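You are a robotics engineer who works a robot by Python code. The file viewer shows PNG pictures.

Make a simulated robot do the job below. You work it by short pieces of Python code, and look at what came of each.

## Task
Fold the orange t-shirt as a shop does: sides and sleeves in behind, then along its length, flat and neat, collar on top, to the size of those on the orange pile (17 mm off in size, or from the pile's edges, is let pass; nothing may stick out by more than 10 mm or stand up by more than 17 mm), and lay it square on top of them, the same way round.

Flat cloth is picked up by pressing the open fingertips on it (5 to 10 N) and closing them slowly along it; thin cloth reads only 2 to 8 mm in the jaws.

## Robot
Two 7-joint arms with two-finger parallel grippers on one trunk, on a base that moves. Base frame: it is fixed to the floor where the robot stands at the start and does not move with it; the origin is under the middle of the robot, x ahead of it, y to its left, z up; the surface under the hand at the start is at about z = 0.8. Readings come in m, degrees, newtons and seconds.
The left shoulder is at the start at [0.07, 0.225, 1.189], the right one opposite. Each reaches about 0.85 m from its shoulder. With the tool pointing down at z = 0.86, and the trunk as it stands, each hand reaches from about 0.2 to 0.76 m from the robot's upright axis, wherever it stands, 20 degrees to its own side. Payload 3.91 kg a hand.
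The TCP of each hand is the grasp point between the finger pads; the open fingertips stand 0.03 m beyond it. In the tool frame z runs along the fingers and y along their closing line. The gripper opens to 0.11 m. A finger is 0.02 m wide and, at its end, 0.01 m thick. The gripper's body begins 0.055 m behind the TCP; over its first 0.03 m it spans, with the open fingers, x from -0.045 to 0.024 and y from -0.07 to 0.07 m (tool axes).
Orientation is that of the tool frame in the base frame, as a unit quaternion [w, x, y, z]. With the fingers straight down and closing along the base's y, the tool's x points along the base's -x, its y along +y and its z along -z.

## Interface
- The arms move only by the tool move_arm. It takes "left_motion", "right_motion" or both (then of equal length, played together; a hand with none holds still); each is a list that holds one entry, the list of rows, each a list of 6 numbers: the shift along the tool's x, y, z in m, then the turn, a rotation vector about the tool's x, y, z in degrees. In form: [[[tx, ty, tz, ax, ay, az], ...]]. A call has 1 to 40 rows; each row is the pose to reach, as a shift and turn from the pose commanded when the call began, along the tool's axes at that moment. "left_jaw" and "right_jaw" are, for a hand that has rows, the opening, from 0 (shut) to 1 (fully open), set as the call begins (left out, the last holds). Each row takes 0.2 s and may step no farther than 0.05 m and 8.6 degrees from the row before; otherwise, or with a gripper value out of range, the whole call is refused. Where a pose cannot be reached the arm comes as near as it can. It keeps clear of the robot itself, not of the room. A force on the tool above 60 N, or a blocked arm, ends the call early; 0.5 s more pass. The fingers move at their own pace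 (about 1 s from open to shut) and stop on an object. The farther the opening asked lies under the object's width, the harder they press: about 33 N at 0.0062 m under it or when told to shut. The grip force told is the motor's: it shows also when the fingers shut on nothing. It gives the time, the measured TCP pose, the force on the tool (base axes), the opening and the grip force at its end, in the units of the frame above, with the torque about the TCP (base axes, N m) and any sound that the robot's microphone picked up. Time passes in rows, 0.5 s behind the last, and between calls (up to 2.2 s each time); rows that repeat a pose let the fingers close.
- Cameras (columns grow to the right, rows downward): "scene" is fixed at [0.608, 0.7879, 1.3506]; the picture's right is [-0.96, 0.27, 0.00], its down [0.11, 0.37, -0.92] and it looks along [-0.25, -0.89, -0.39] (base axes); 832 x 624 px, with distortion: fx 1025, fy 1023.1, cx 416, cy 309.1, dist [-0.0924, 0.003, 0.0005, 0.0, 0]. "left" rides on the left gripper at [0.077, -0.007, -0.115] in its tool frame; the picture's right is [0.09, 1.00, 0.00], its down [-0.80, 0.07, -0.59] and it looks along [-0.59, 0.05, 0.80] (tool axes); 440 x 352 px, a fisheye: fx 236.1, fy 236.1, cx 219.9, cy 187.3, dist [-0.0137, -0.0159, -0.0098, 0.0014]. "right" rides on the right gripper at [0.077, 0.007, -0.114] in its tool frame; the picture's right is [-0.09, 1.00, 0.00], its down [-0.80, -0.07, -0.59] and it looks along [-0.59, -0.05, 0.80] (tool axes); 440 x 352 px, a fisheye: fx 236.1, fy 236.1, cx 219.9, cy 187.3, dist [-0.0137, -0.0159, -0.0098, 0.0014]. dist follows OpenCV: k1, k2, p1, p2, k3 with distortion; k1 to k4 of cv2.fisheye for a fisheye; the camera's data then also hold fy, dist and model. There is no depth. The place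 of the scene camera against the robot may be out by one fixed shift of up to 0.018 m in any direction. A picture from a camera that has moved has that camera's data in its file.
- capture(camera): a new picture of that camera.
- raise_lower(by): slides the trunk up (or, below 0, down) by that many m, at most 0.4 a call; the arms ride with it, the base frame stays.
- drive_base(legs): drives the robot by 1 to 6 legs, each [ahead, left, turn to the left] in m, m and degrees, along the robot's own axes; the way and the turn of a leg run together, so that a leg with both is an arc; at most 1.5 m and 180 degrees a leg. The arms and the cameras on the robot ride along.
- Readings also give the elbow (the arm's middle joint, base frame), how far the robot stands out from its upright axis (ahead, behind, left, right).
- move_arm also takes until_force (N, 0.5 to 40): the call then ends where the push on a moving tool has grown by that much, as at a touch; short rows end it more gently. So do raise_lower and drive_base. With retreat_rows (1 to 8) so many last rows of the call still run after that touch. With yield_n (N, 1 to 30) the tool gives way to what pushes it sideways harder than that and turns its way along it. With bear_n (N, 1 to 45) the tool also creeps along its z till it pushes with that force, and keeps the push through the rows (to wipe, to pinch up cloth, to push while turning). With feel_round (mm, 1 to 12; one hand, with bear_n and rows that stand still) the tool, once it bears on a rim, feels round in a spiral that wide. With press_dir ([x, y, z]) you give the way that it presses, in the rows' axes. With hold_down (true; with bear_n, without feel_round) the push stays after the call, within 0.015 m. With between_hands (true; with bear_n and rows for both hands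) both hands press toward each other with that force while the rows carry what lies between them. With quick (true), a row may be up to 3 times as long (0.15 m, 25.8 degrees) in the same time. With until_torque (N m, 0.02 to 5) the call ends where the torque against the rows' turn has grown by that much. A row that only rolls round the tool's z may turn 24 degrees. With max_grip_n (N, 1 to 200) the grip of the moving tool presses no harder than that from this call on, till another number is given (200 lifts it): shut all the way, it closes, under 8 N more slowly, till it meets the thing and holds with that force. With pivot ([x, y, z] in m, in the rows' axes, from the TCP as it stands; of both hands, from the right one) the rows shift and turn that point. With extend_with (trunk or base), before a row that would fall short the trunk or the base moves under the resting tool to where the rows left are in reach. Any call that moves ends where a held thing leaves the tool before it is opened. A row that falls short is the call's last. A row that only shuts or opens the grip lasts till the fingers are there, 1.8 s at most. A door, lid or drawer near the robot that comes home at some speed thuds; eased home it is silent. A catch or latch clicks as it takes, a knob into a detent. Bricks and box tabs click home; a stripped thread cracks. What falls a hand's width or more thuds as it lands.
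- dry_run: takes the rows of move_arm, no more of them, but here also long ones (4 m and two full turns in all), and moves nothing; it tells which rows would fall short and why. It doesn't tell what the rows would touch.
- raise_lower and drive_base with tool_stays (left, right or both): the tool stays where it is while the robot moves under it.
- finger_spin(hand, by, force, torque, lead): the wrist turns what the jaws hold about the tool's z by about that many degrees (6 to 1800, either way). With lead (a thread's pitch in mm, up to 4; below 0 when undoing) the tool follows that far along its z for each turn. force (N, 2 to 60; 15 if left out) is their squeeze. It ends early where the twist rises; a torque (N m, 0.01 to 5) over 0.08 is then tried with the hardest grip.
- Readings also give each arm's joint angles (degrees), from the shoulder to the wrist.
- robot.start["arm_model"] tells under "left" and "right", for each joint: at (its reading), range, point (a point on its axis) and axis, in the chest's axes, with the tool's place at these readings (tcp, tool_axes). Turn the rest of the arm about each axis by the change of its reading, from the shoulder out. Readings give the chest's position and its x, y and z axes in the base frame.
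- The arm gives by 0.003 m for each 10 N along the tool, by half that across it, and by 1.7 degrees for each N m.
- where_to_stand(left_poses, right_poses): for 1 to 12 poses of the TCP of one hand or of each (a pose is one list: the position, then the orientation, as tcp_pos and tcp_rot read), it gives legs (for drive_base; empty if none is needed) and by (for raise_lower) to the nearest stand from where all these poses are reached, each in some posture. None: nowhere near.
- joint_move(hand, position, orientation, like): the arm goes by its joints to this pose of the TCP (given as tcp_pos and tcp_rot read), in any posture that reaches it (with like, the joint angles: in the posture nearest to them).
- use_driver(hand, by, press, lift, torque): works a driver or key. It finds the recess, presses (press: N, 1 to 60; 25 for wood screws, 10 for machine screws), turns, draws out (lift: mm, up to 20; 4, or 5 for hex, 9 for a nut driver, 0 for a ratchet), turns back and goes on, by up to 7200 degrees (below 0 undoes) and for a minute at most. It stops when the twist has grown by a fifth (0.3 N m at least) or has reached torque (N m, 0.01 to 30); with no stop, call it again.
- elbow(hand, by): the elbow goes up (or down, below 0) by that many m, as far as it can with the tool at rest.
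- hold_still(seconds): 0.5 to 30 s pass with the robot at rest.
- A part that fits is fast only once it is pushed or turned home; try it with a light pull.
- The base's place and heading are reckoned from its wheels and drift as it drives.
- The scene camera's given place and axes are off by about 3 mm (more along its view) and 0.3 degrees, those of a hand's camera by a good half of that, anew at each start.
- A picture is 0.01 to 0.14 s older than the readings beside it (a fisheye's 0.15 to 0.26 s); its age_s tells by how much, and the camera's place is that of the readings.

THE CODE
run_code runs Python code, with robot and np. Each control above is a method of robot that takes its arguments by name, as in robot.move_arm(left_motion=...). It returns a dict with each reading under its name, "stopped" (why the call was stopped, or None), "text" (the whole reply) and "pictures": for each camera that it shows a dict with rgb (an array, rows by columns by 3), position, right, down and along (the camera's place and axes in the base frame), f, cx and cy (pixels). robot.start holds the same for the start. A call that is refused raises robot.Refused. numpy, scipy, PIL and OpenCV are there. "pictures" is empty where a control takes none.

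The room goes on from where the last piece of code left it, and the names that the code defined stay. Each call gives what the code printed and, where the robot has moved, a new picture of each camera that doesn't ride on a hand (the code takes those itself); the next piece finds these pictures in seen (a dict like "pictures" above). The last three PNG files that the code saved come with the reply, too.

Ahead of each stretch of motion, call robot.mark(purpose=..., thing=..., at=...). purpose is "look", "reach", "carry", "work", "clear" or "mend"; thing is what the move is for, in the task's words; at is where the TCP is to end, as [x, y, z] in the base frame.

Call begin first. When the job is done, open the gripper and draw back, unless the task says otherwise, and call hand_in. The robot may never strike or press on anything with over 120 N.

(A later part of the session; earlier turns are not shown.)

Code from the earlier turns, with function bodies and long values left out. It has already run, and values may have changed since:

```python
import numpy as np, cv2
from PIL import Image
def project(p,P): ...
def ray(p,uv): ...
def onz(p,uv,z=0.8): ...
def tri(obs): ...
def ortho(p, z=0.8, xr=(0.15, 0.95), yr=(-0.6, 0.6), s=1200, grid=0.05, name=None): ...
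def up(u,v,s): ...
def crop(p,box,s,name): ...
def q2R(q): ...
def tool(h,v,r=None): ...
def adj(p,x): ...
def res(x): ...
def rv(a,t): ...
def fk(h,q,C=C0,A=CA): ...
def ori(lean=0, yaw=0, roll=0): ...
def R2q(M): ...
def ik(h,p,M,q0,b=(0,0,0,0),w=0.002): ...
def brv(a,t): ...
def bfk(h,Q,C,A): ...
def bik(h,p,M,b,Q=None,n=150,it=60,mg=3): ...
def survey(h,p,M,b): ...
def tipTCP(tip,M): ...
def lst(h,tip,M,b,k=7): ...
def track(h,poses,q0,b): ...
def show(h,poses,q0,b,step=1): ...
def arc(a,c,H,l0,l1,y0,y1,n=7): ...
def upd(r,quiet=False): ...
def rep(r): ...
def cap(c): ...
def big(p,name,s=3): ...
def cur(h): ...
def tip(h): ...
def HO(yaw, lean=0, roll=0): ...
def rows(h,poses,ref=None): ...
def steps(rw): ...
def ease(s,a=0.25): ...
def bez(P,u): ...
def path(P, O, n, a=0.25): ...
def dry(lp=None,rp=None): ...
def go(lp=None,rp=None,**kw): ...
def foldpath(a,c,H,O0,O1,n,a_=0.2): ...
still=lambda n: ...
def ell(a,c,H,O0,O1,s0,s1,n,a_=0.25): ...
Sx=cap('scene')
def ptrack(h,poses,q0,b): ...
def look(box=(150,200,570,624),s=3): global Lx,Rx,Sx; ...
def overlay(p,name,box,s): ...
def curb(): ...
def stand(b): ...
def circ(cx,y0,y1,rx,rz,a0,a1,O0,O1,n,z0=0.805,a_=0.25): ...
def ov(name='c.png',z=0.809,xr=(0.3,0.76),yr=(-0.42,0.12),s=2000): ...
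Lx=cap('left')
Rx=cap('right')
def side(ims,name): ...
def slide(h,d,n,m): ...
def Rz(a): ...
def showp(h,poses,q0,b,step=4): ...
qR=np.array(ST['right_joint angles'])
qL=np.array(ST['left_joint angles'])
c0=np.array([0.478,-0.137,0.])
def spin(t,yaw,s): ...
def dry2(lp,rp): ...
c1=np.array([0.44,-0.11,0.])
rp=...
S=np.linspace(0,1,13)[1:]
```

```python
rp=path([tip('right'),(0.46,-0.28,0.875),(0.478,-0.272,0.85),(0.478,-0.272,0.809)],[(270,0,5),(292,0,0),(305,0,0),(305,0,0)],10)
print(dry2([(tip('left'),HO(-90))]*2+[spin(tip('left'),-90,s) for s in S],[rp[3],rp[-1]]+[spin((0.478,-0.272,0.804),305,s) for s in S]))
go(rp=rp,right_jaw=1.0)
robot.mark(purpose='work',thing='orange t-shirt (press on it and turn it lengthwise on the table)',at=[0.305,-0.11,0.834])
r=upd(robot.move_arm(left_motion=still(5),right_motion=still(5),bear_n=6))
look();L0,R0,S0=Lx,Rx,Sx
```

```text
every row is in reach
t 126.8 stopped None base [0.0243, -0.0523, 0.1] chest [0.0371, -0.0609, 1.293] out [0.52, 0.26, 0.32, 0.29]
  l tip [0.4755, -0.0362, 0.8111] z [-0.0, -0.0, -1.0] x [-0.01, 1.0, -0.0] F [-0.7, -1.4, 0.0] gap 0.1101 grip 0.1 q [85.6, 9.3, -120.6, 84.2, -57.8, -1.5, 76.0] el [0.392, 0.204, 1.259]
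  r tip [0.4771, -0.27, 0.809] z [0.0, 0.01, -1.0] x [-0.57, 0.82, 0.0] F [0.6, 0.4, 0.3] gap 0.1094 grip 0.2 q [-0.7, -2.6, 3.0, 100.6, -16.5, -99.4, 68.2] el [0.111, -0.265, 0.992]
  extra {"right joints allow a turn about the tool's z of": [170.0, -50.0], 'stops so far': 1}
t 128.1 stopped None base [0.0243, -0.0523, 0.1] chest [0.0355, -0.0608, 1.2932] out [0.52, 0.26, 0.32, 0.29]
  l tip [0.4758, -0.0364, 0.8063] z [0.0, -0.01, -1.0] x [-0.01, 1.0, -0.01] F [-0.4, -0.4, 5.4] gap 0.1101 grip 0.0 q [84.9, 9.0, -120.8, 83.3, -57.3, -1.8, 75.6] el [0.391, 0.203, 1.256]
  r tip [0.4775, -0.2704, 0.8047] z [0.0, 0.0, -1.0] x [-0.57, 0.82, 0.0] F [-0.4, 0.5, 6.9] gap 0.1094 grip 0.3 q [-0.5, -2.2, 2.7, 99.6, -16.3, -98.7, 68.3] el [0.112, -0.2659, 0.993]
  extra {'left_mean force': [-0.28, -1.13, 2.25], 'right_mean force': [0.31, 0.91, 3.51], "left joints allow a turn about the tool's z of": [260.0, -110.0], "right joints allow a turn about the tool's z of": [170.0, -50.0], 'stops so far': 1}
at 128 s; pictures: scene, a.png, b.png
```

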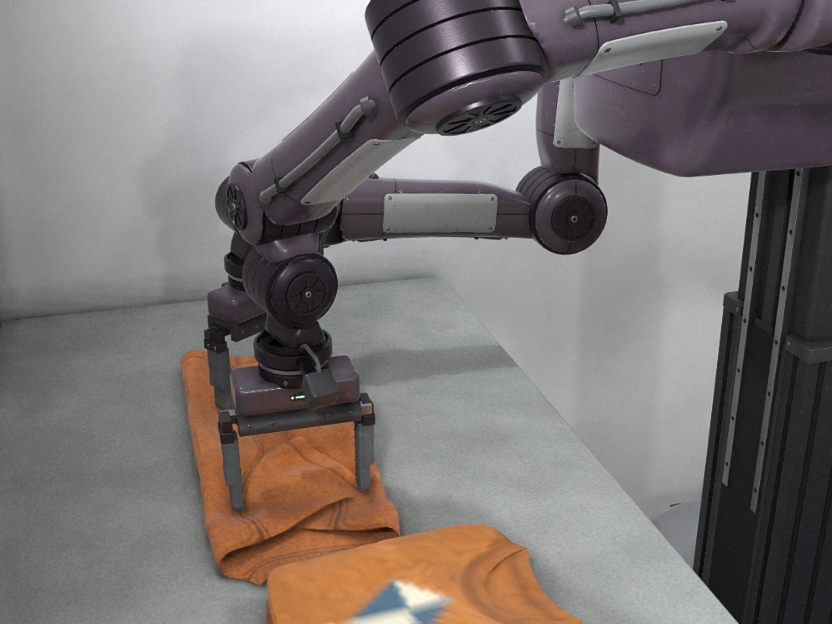

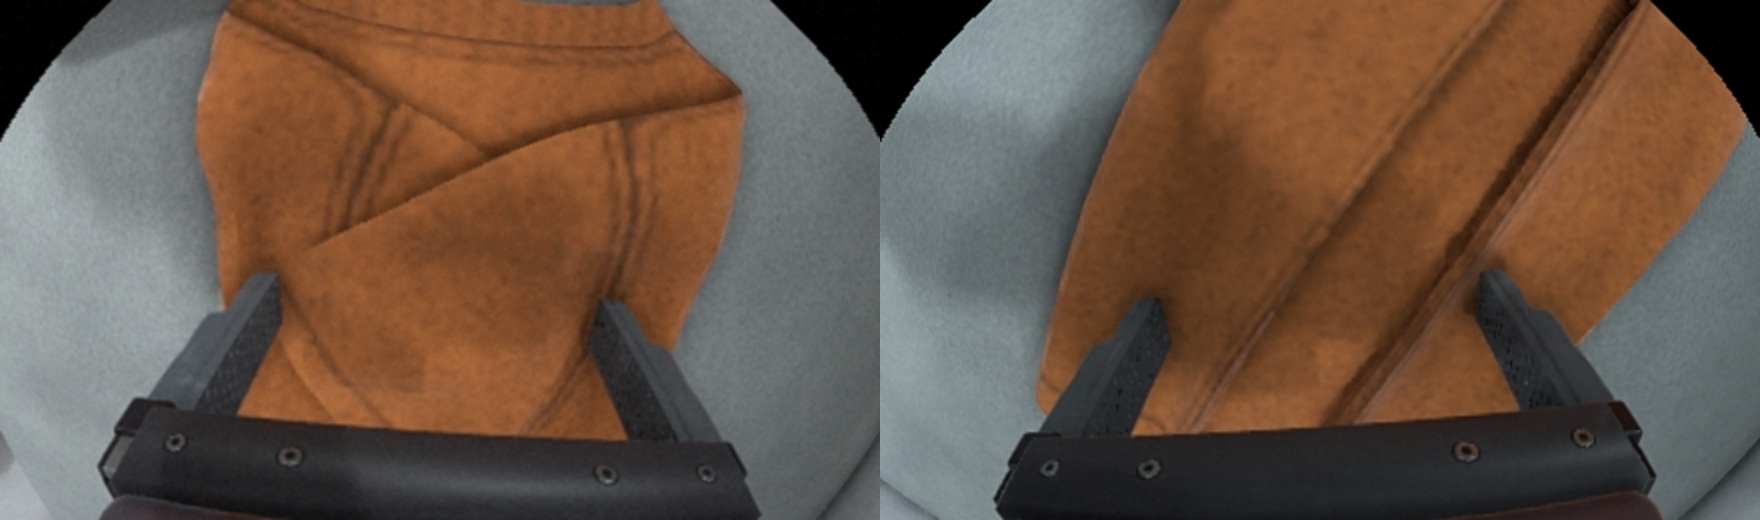

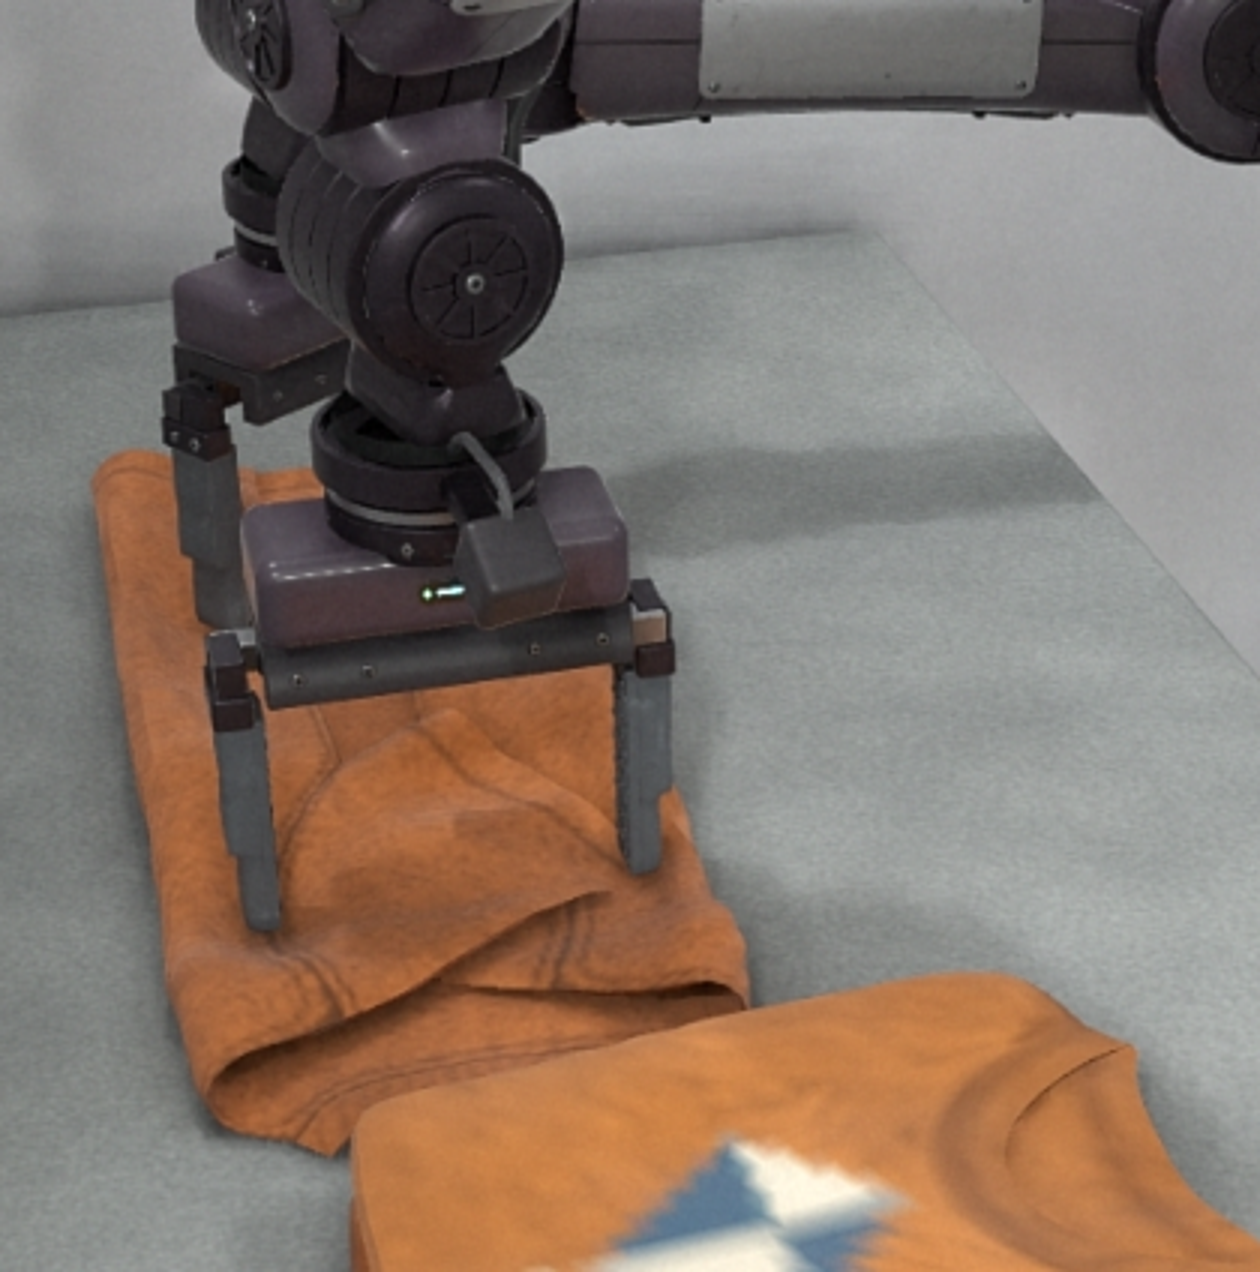

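```python
TL0,TR0=tip('left'),tip('right');ML0,MR0=cur('left')[1],cur('right')[1]
def cpath(s): return np.array([c0[0]+(c1[0]-c0[0])*s, c0[1]-0.012*np.sin(np.pi*s)+(c1[1]-c0[1])*s**3,0])
def spinrows(h,s0,s1,n,a=0.25):
    # planar rigid motion from the present pose
    t=tip(h);M=cur(h)[1];out=[]
    for u in np.arange(1,n+1)/n:
        s=s0+(s1-s0)*float(ease(u,a));Rr=Rz(-90*(s-s0))
        out.append((cpath(s)+Rr@(t-cpath(s0)),Rr@M))
    return out
go(spinrows('left',0,0.1,5),spinrows('right',0,0.1,5),bear_n=5)
look()
def diffim(a,b): return np.dstack([a['rgb'][...,0],b['rgb'][...,0],b['rgb'][...,0]])
Image.fromarray(cv2.resize(np.hstack([diffim(L0,Lx)[:260],diffim(R0,Rx)[:260]]),None,fx=2,fy=2,interpolation=cv2.INTER_CUBIC)).save('c.png')
```

```text
t 129.6 stopped None base [0.0244, -0.0522, 0.1] chest [0.0357, -0.0602, 1.2931] out [0.53, 0.26, 0.31, 0.29]
  l tip [0.4866, -0.0406, 0.8063] z [-0.0, -0.0, -1.0] x [0.15, 0.99, -0.0] F [-4.2, 1.9, 6.4] gap 0.1098 grip 0.0 q [85.7, 6.9, -122.3, 80.3, -56.3, 1.0, 66.4] el [0.393, 0.192, 1.26]
  r tip [0.4548, -0.2723, 0.8047] z [0.01, 0.0, -1.0] x [-0.44, 0.9, -0.0] F [5.0, -0.6, 4.5] gap 0.1094 grip 0.0 q [-5.1, -1.7, 1.8, 104.2, -12.7, -98.5, 74.1] el [0.087, -0.269, 0.992]
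  extra {"left joints allow a turn about the tool's z of": [250.0, -130.0], "right joints allow a turn about the tool's z of": [160.0, -60.0], 'stops so far': 1}
at 130 s; pictures: scene, a.png, b.png, c.png
```

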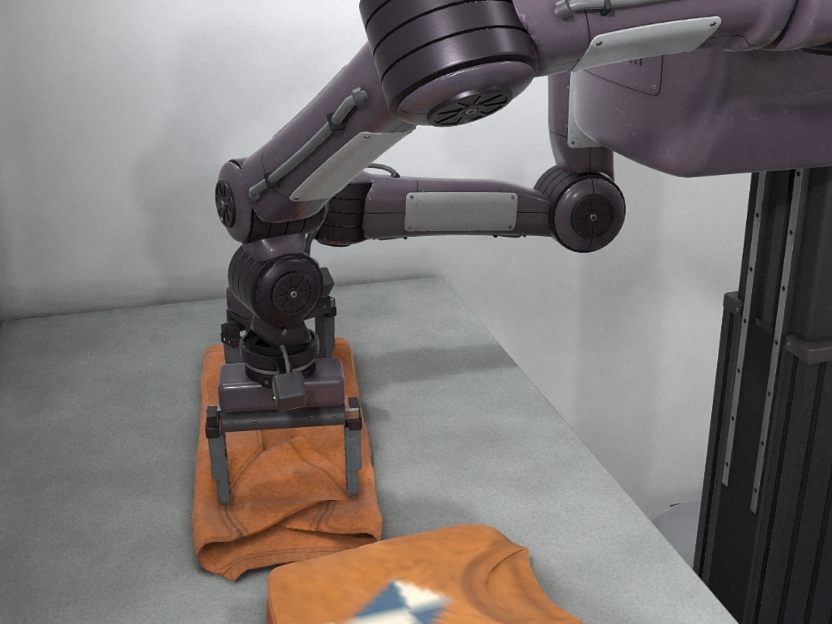

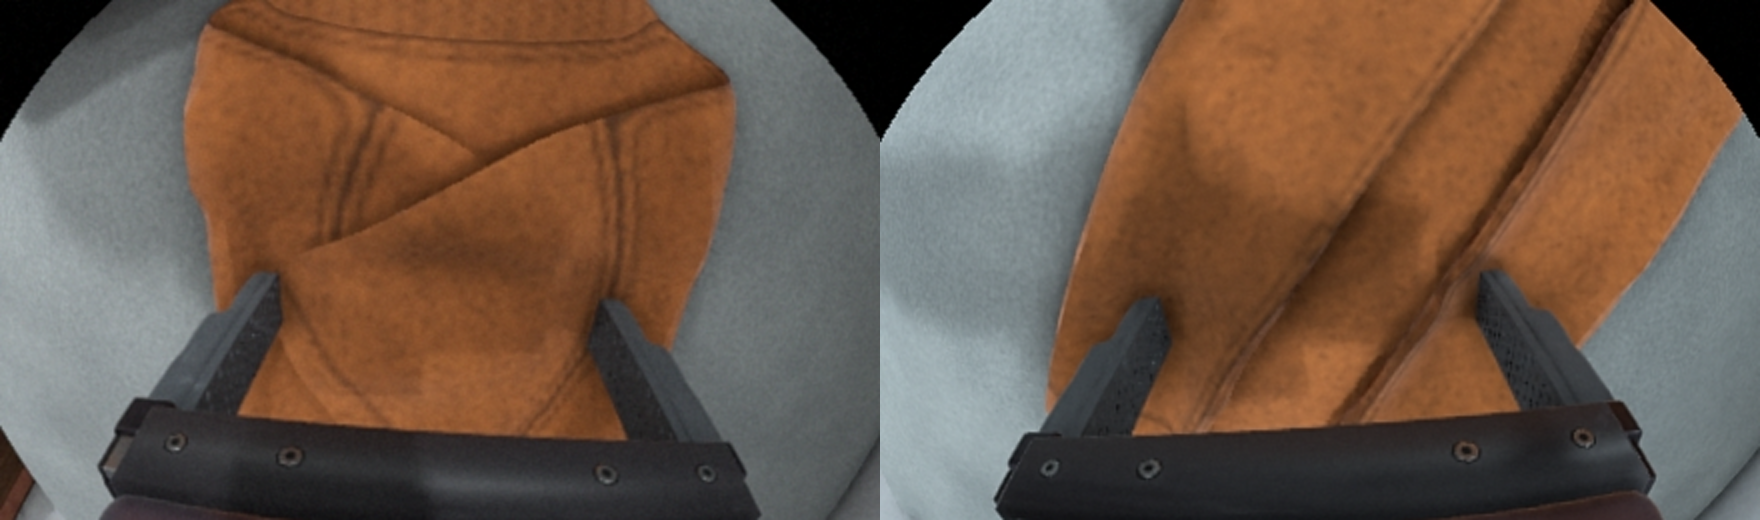

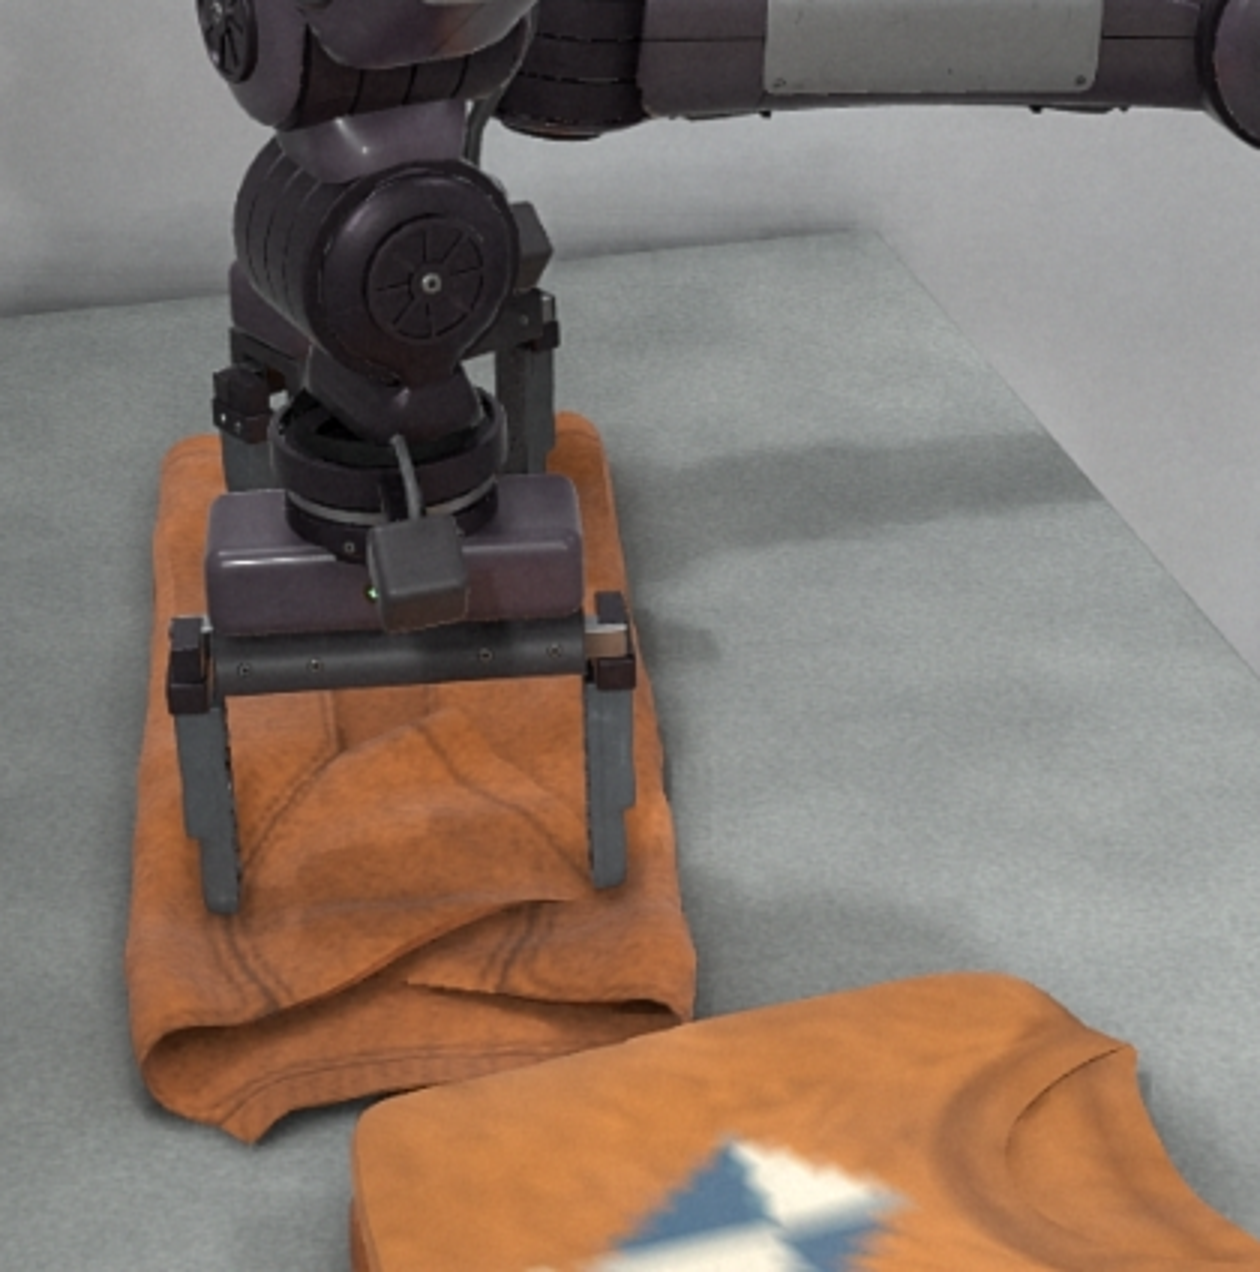

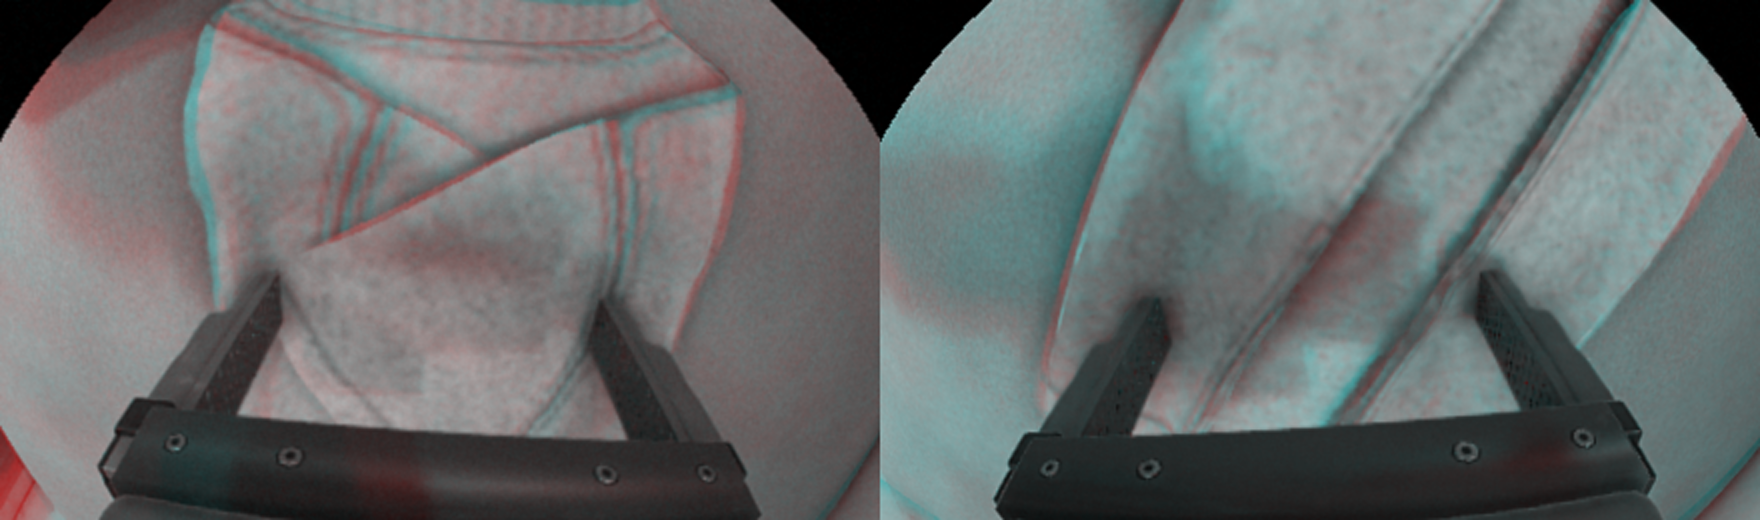

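```python
L1,R1,S1=Lx,Rx,Sx
go(spinrows('left',0.1,0.24,6),spinrows('right',0.1,0.24,6),bear_n=4)
look()
Image.fromarray(cv2.resize(np.hstack([diffim(L1,Lx)[:260],diffim(R1,Rx)[:260]]),None,fx=2,fy=2,interpolation=cv2.INTER_CUBIC)).save('c.png')
```

```text
t 131.3 stopped None base [0.0243, -0.0523, 0.1] chest [0.036, -0.0607, 1.293] out [0.55, 0.26, 0.29, 0.29]
  l tip [0.5034, -0.0503, 0.8067] z [-0.01, -0.0, -1.0] x [0.36, 0.93, -0.01] F [-2.6, 2.2, 3.8] gap 0.1098 grip 0.0 q [86.8, 3.3, -124.6, 75.4, -54.8, 5.2, 53.7] el [0.394, 0.174, 1.264]
  r tip [0.4206, -0.2689, 0.8047] z [0.01, -0.0, -1.0] x [-0.24, 0.97, -0.01] F [4.8, -2.1, 5.8] gap 0.1094 grip 0.0 q [-12.0, 0.1, -1.2, 110.6, -6.8, -97.7, 84.2] el [0.0521, -0.277, 0.995]
  extra {"left joints allow a turn about the tool's z of": [240.0, -140.0], "right joints allow a turn about the tool's z of": [140.0, -70.0], 'stops so far': 1}
at 131 s; pictures: scene, a.png, b.png, c.png
```

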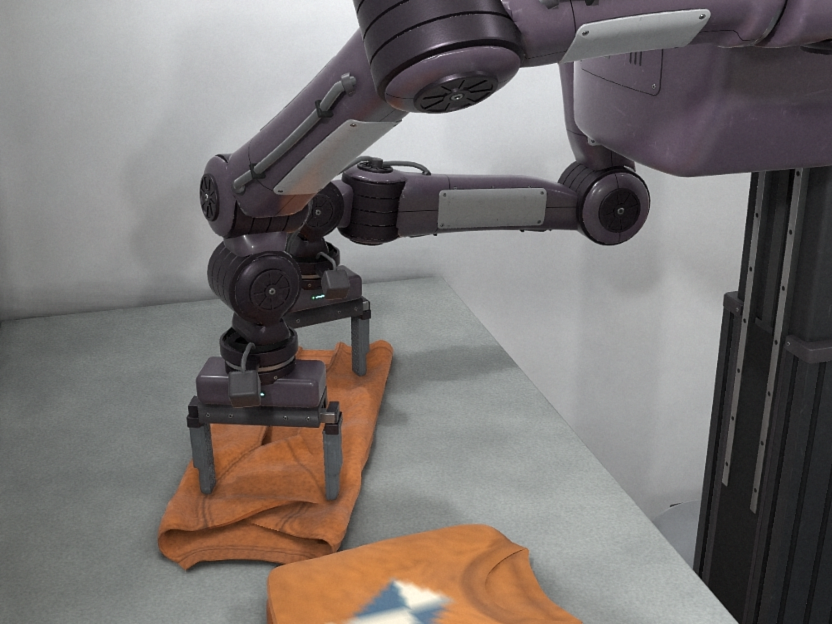

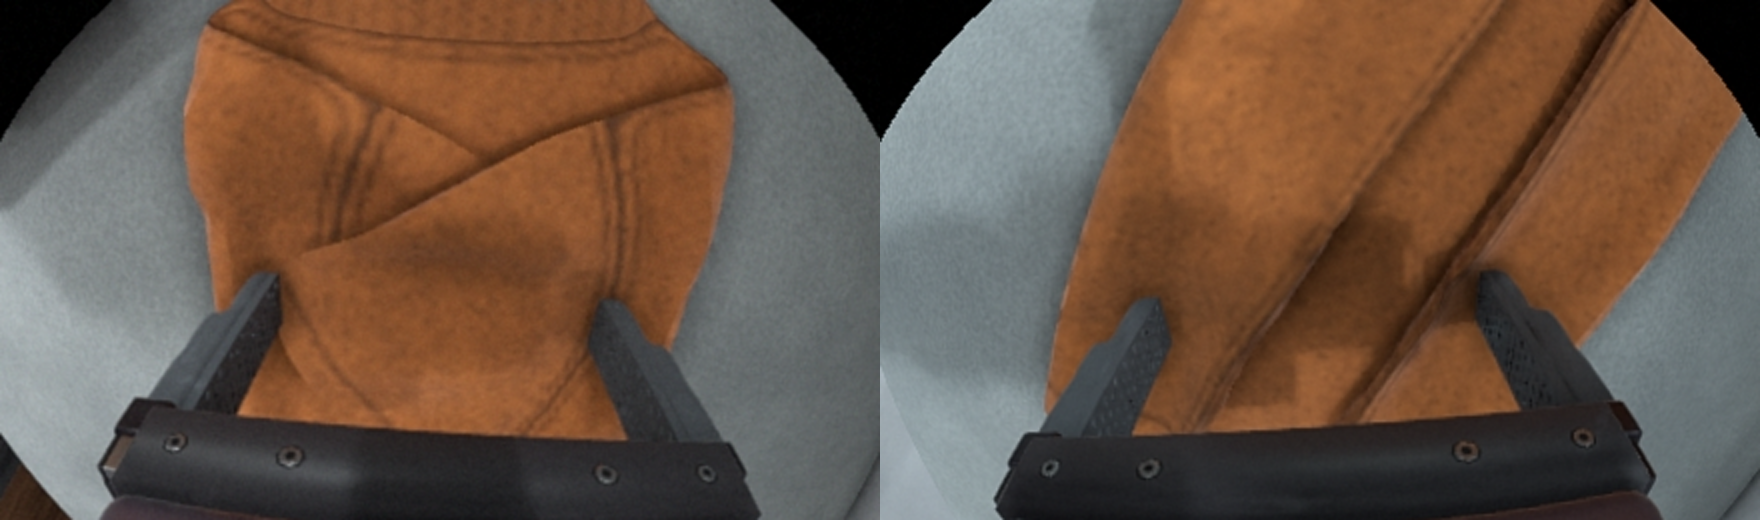

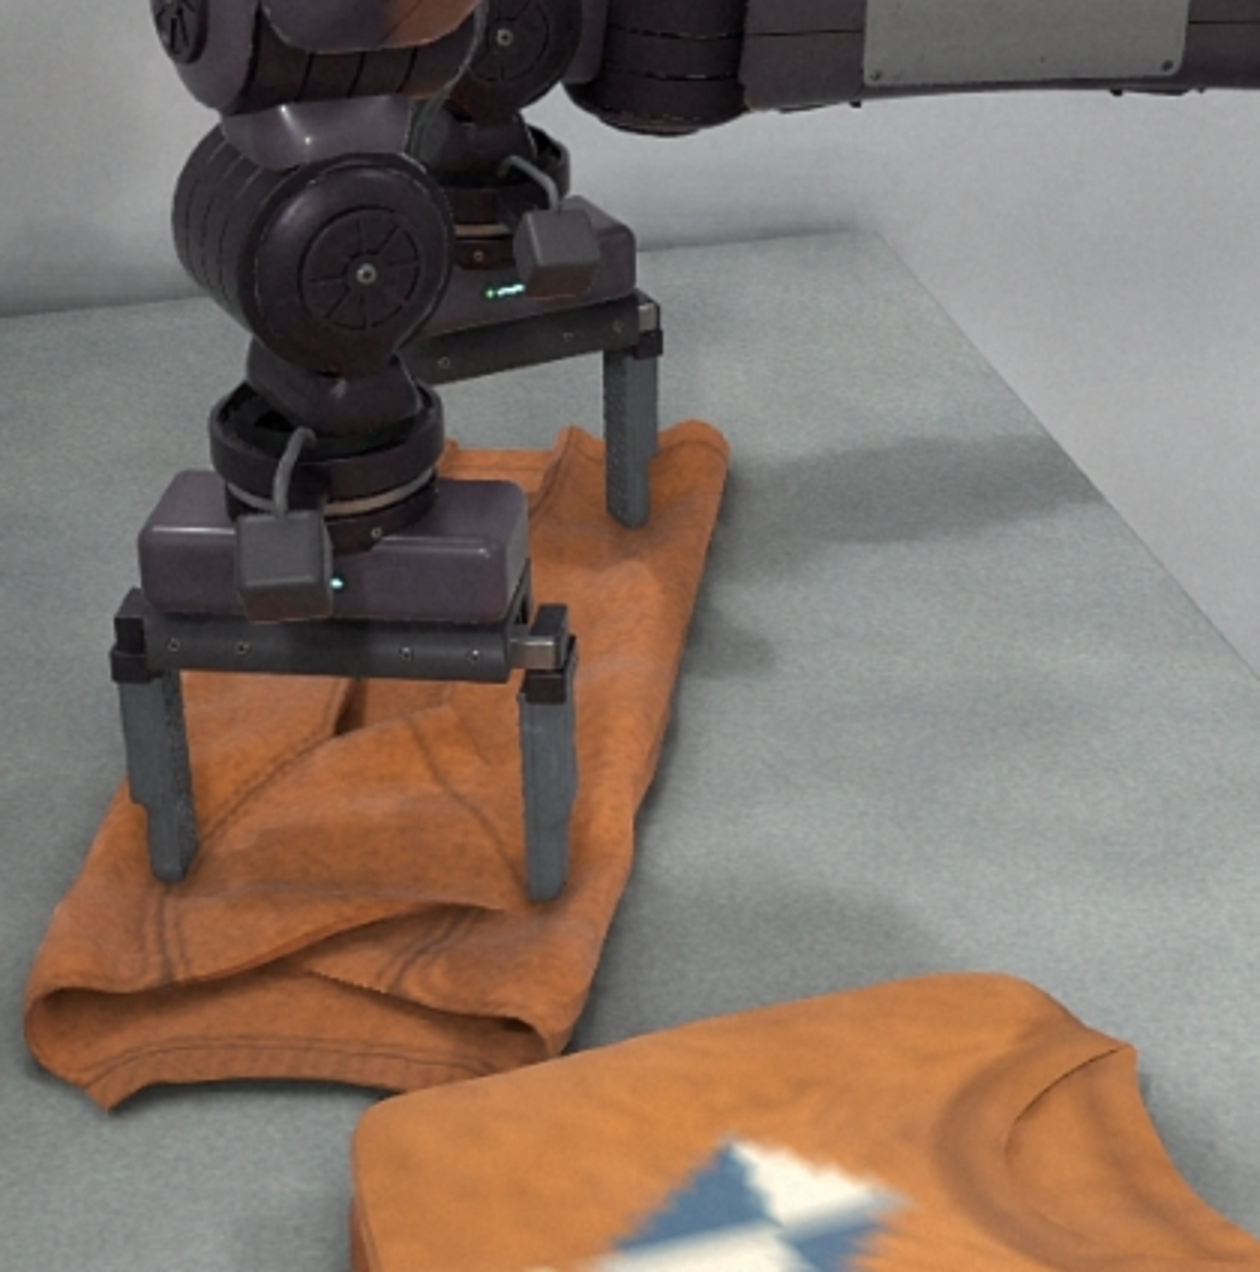

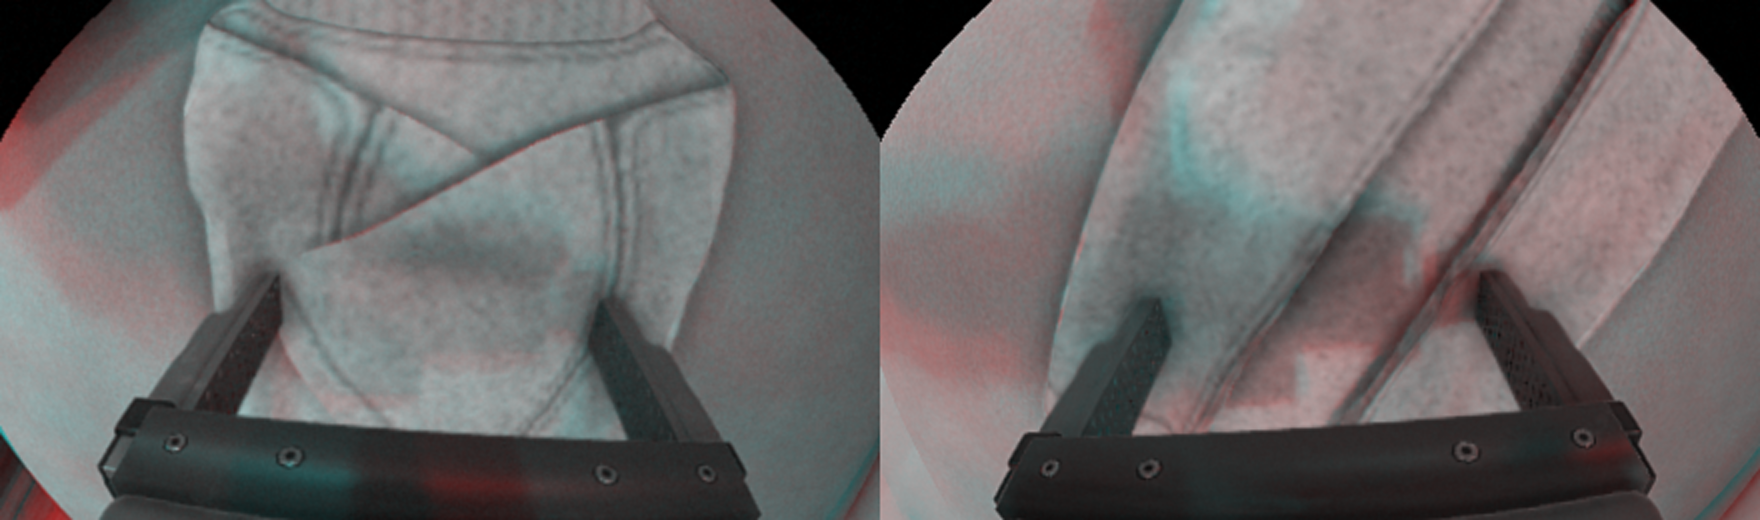

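```python
for x in (0.22,0.24,0.26):
    lp=[((0.45,-0.03,0.87),HO(-100)),((0.3,-0.03,0.87),HO(-90,3,3)),((x,-0.043,0.803),HO(-90,3,3))]
    rp=[((0.35,-0.2,0.87),HO(270)),((0.3,-0.19,0.87),HO(270,-3,3)),((x,-0.177,0.803),HO(270,-3,3))]
    print(x,dry2(lp,rp)[:600])
print(dry2(spinrows('left',0.24,1,16),spinrows('right',0.24,1,16)))
```

```text
Traceback (most recent call last):
  File "code64", line 3, in <module>
    lp=[((0.45,-0.03,0.87),HO(-100)),((0.3,-0.03,0.87),HO(-90,3,3)),((x,-0.043,0.803),HO(-90,3,3))]
                           ~~^^^^^^
  File "code13", line 6, in HO
    return ori(-lean,yaw,roll)
  File "code6", line 19, in ori
    return rv([0,0,1],np.radians(yaw))@rv([0,1,0],np.radians(lean))@rv([1,0,0],np.radians(roll))@R0
           ~~~~~~~~~~~~~~~~~~~~~~~~~~~~~~~~~~~~~~~~~~~~~~~~~~~~~~~~~~~~~~~~~~~~~~~~~~~~~~~~~~~~~^~~
ValueError: matmul: Input operand 1 does not have enough dimensions (has 0, gufunc core with signature (n?,k),(k,m?)->(n?,m?) requires 1)
at 131 s; pictures: none, as the robot has not moved
```

```python
R0=np.diag([-1.,1,-1])
print(HO(-90).round(2), HO(270,0,5)[:,2].round(3))
for x in (0.22,0.24,0.26):
    lp=[((0.45,-0.03,0.87),HO(-100)),((0.3,-0.03,0.87),HO(-90,3,3)),((x,-0.043,0.803),HO(-90,3,3))]
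    rp=[((0.35,-0.2,0.87),HO(270)),((0.3,-0.19,0.87),HO(270,-3,3)),((x,-0.177,0.803),HO(270,-3,3))]
    print(x,dry2(lp,rp)[:600])
print(dry2(spinrows('left',0.24,1,16),spinrows('right',0.24,1,16)))
```

```text
[[-0.  1.  0.]
 [ 1.  0.  0.]
 [ 0.  0. -1.]] [ 0.087 -0.    -0.996]
0.22 every row is in reach
0.24 every row is in reach
0.26 every row is in reach
every row is in reach
at 131 s; pictures: scene
```

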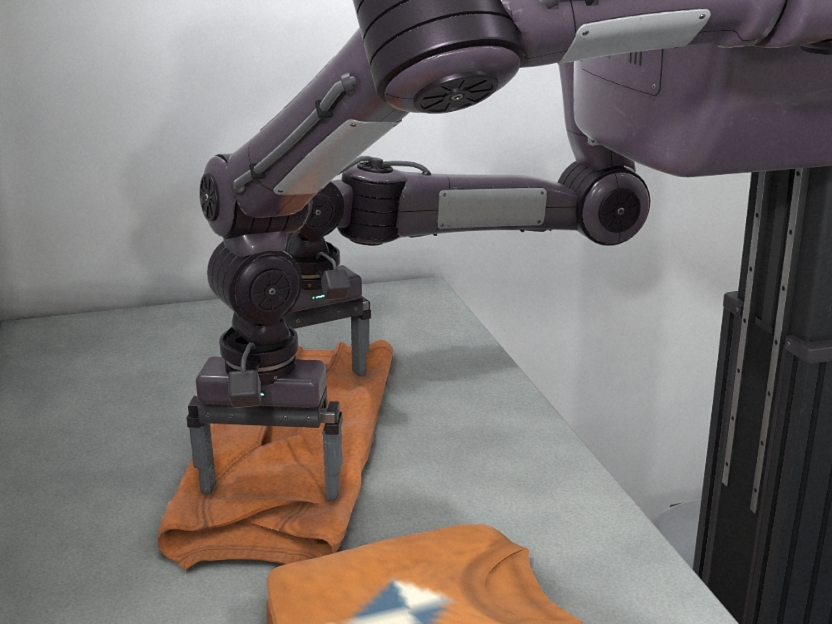

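```python
go(spinrows('left',0.24,1.0,22),spinrows('right',0.24,1.0,22),bear_n=4)
look(box=(0,200,700,624),s=2); ov(xr=(0.15,0.78),yr=(-0.3,0.14),s=1800)
```

```text
t 136.1 stopped None base [0.0243, -0.0523, 0.1] chest [0.0359, -0.0617, 1.293] out [0.62, 0.26, 0.28, 0.39]
  l tip [0.5417, -0.108, 0.8066] z [-0.01, 0.0, -1.0] x [1.0, 0.01, -0.01] F [-0.1, 1.4, 6.0] gap 0.1098 grip 0.0 q [90.5, -15.4, -141.1, 58.4, -43.2, 24.5, -5.1] el [0.38, 0.081, 1.279]
  r tip [0.3063, -0.112, 0.8049] z [-0.01, -0.0, -1.0] x [0.82, 0.57, -0.01] F [1.9, -4.5, 3.5] gap 0.1096 grip 0.3 q [-10.5, 18.7, -49.1, 117.4, 26.5, -97.6, 170.2] el [0.054, -0.359, 1.006]
  extra {"left joints allow a turn about the tool's z of": [170.0, -260.0], "right joints allow a turn about the tool's z of": [30.0, -180.0], 'stops so far': 1}
at 136 s; pictures: scene, a.png, b.png, c.png
```

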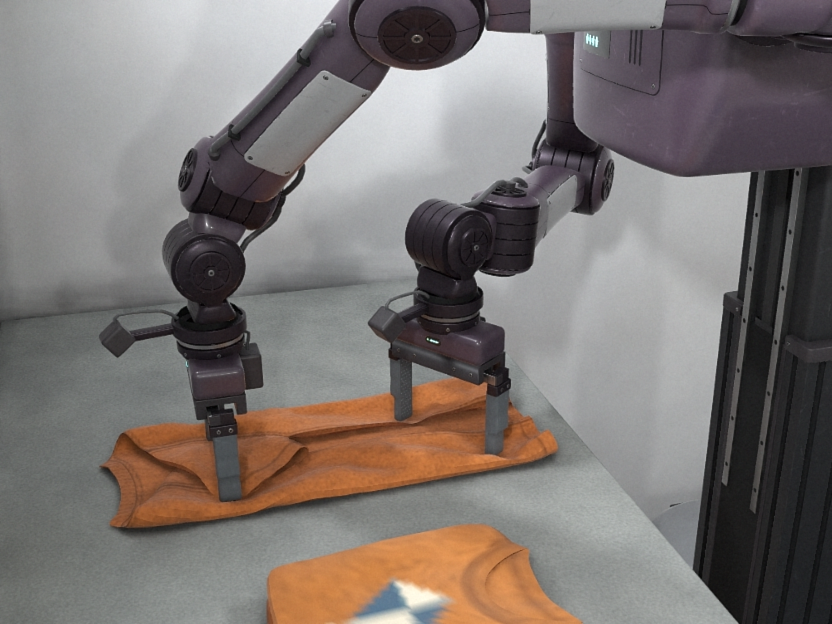

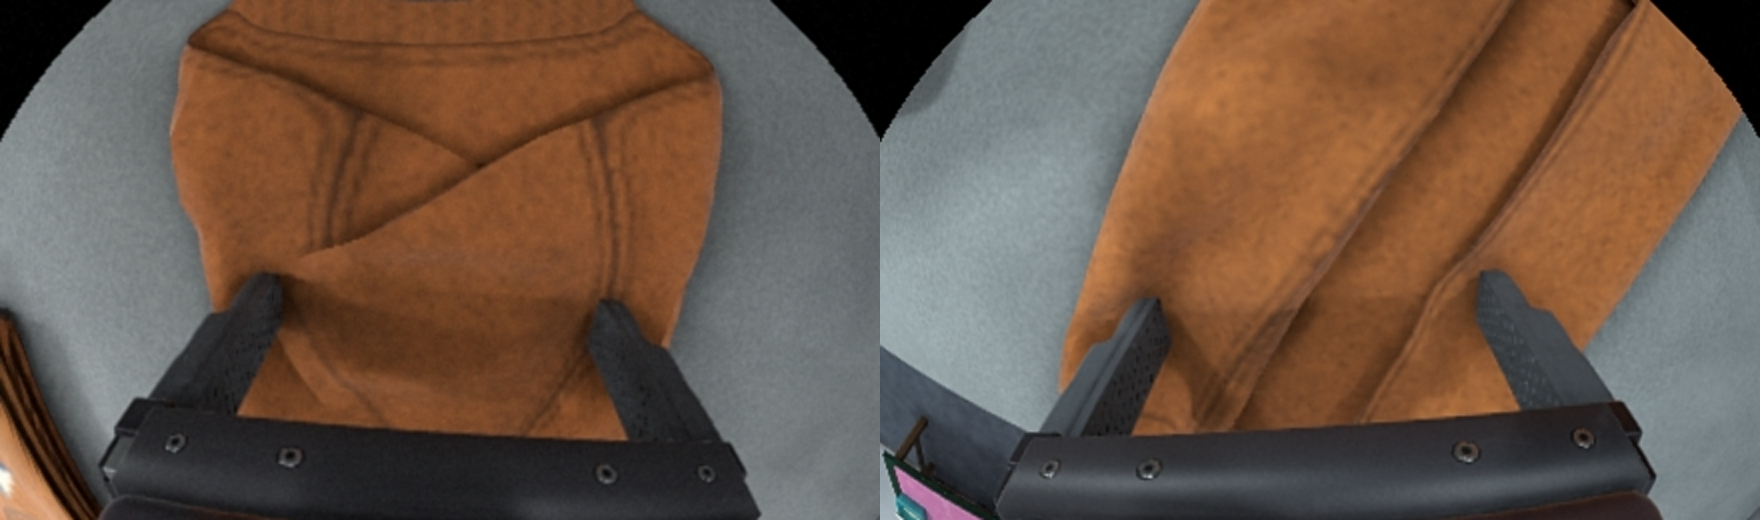

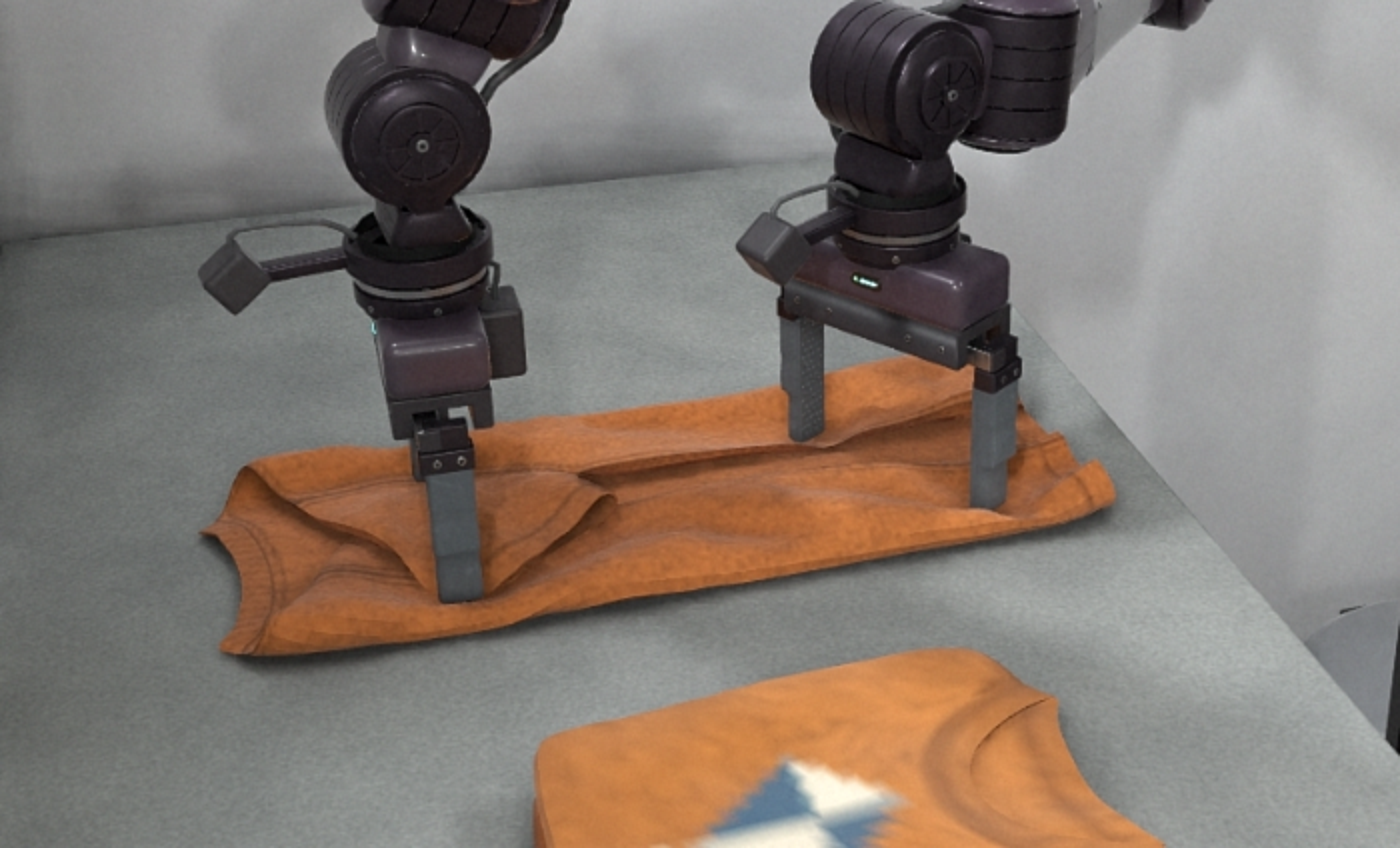

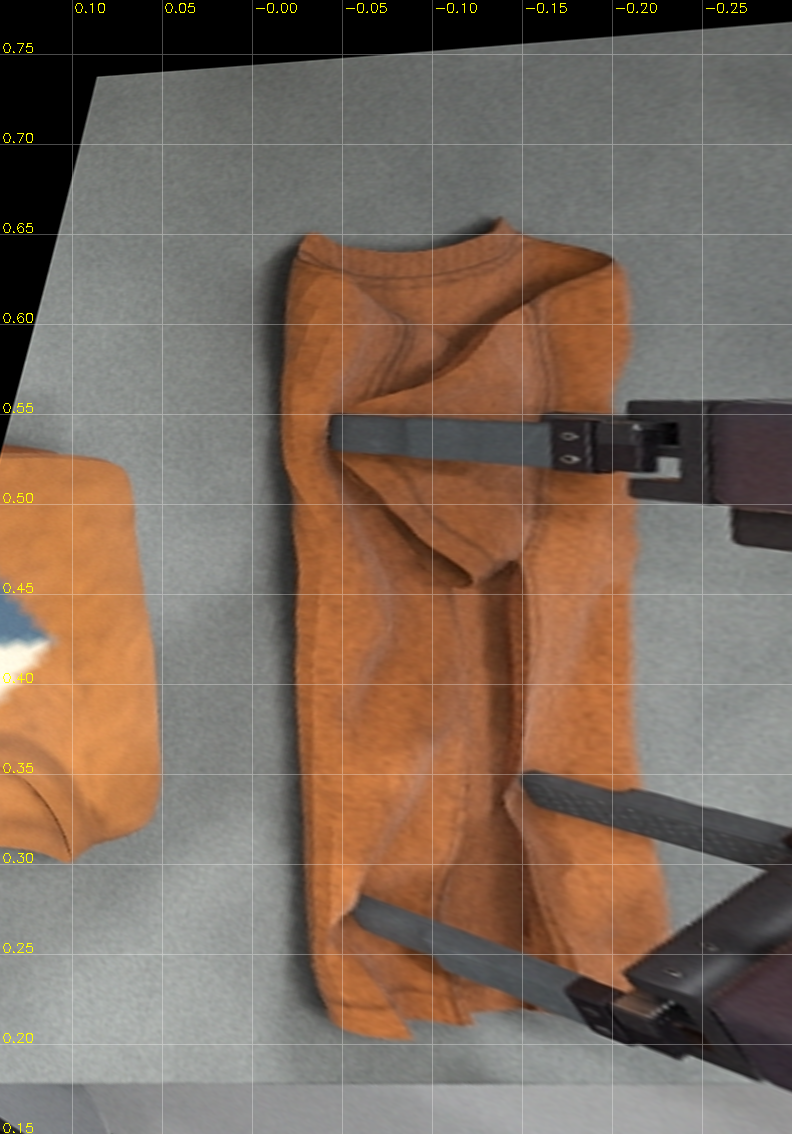

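```python
a_=ortho(Lx,z=0.806,xr=(0.48,0.72),yr=(-0.24,0.02),s=2500,grid=0.02);b_=ortho(Rx,z=0.806,xr=(0.18,0.45),yr=(-0.24,0.02),s=2500,grid=0.02)
side([a_,b_],'a.png')
crop(Sx,(380,350,600,490),6,'b.png')
LS,RS,SS=Lx,Rx,Sx
```

```text
at 136 s; pictures: a.png, b.png
```

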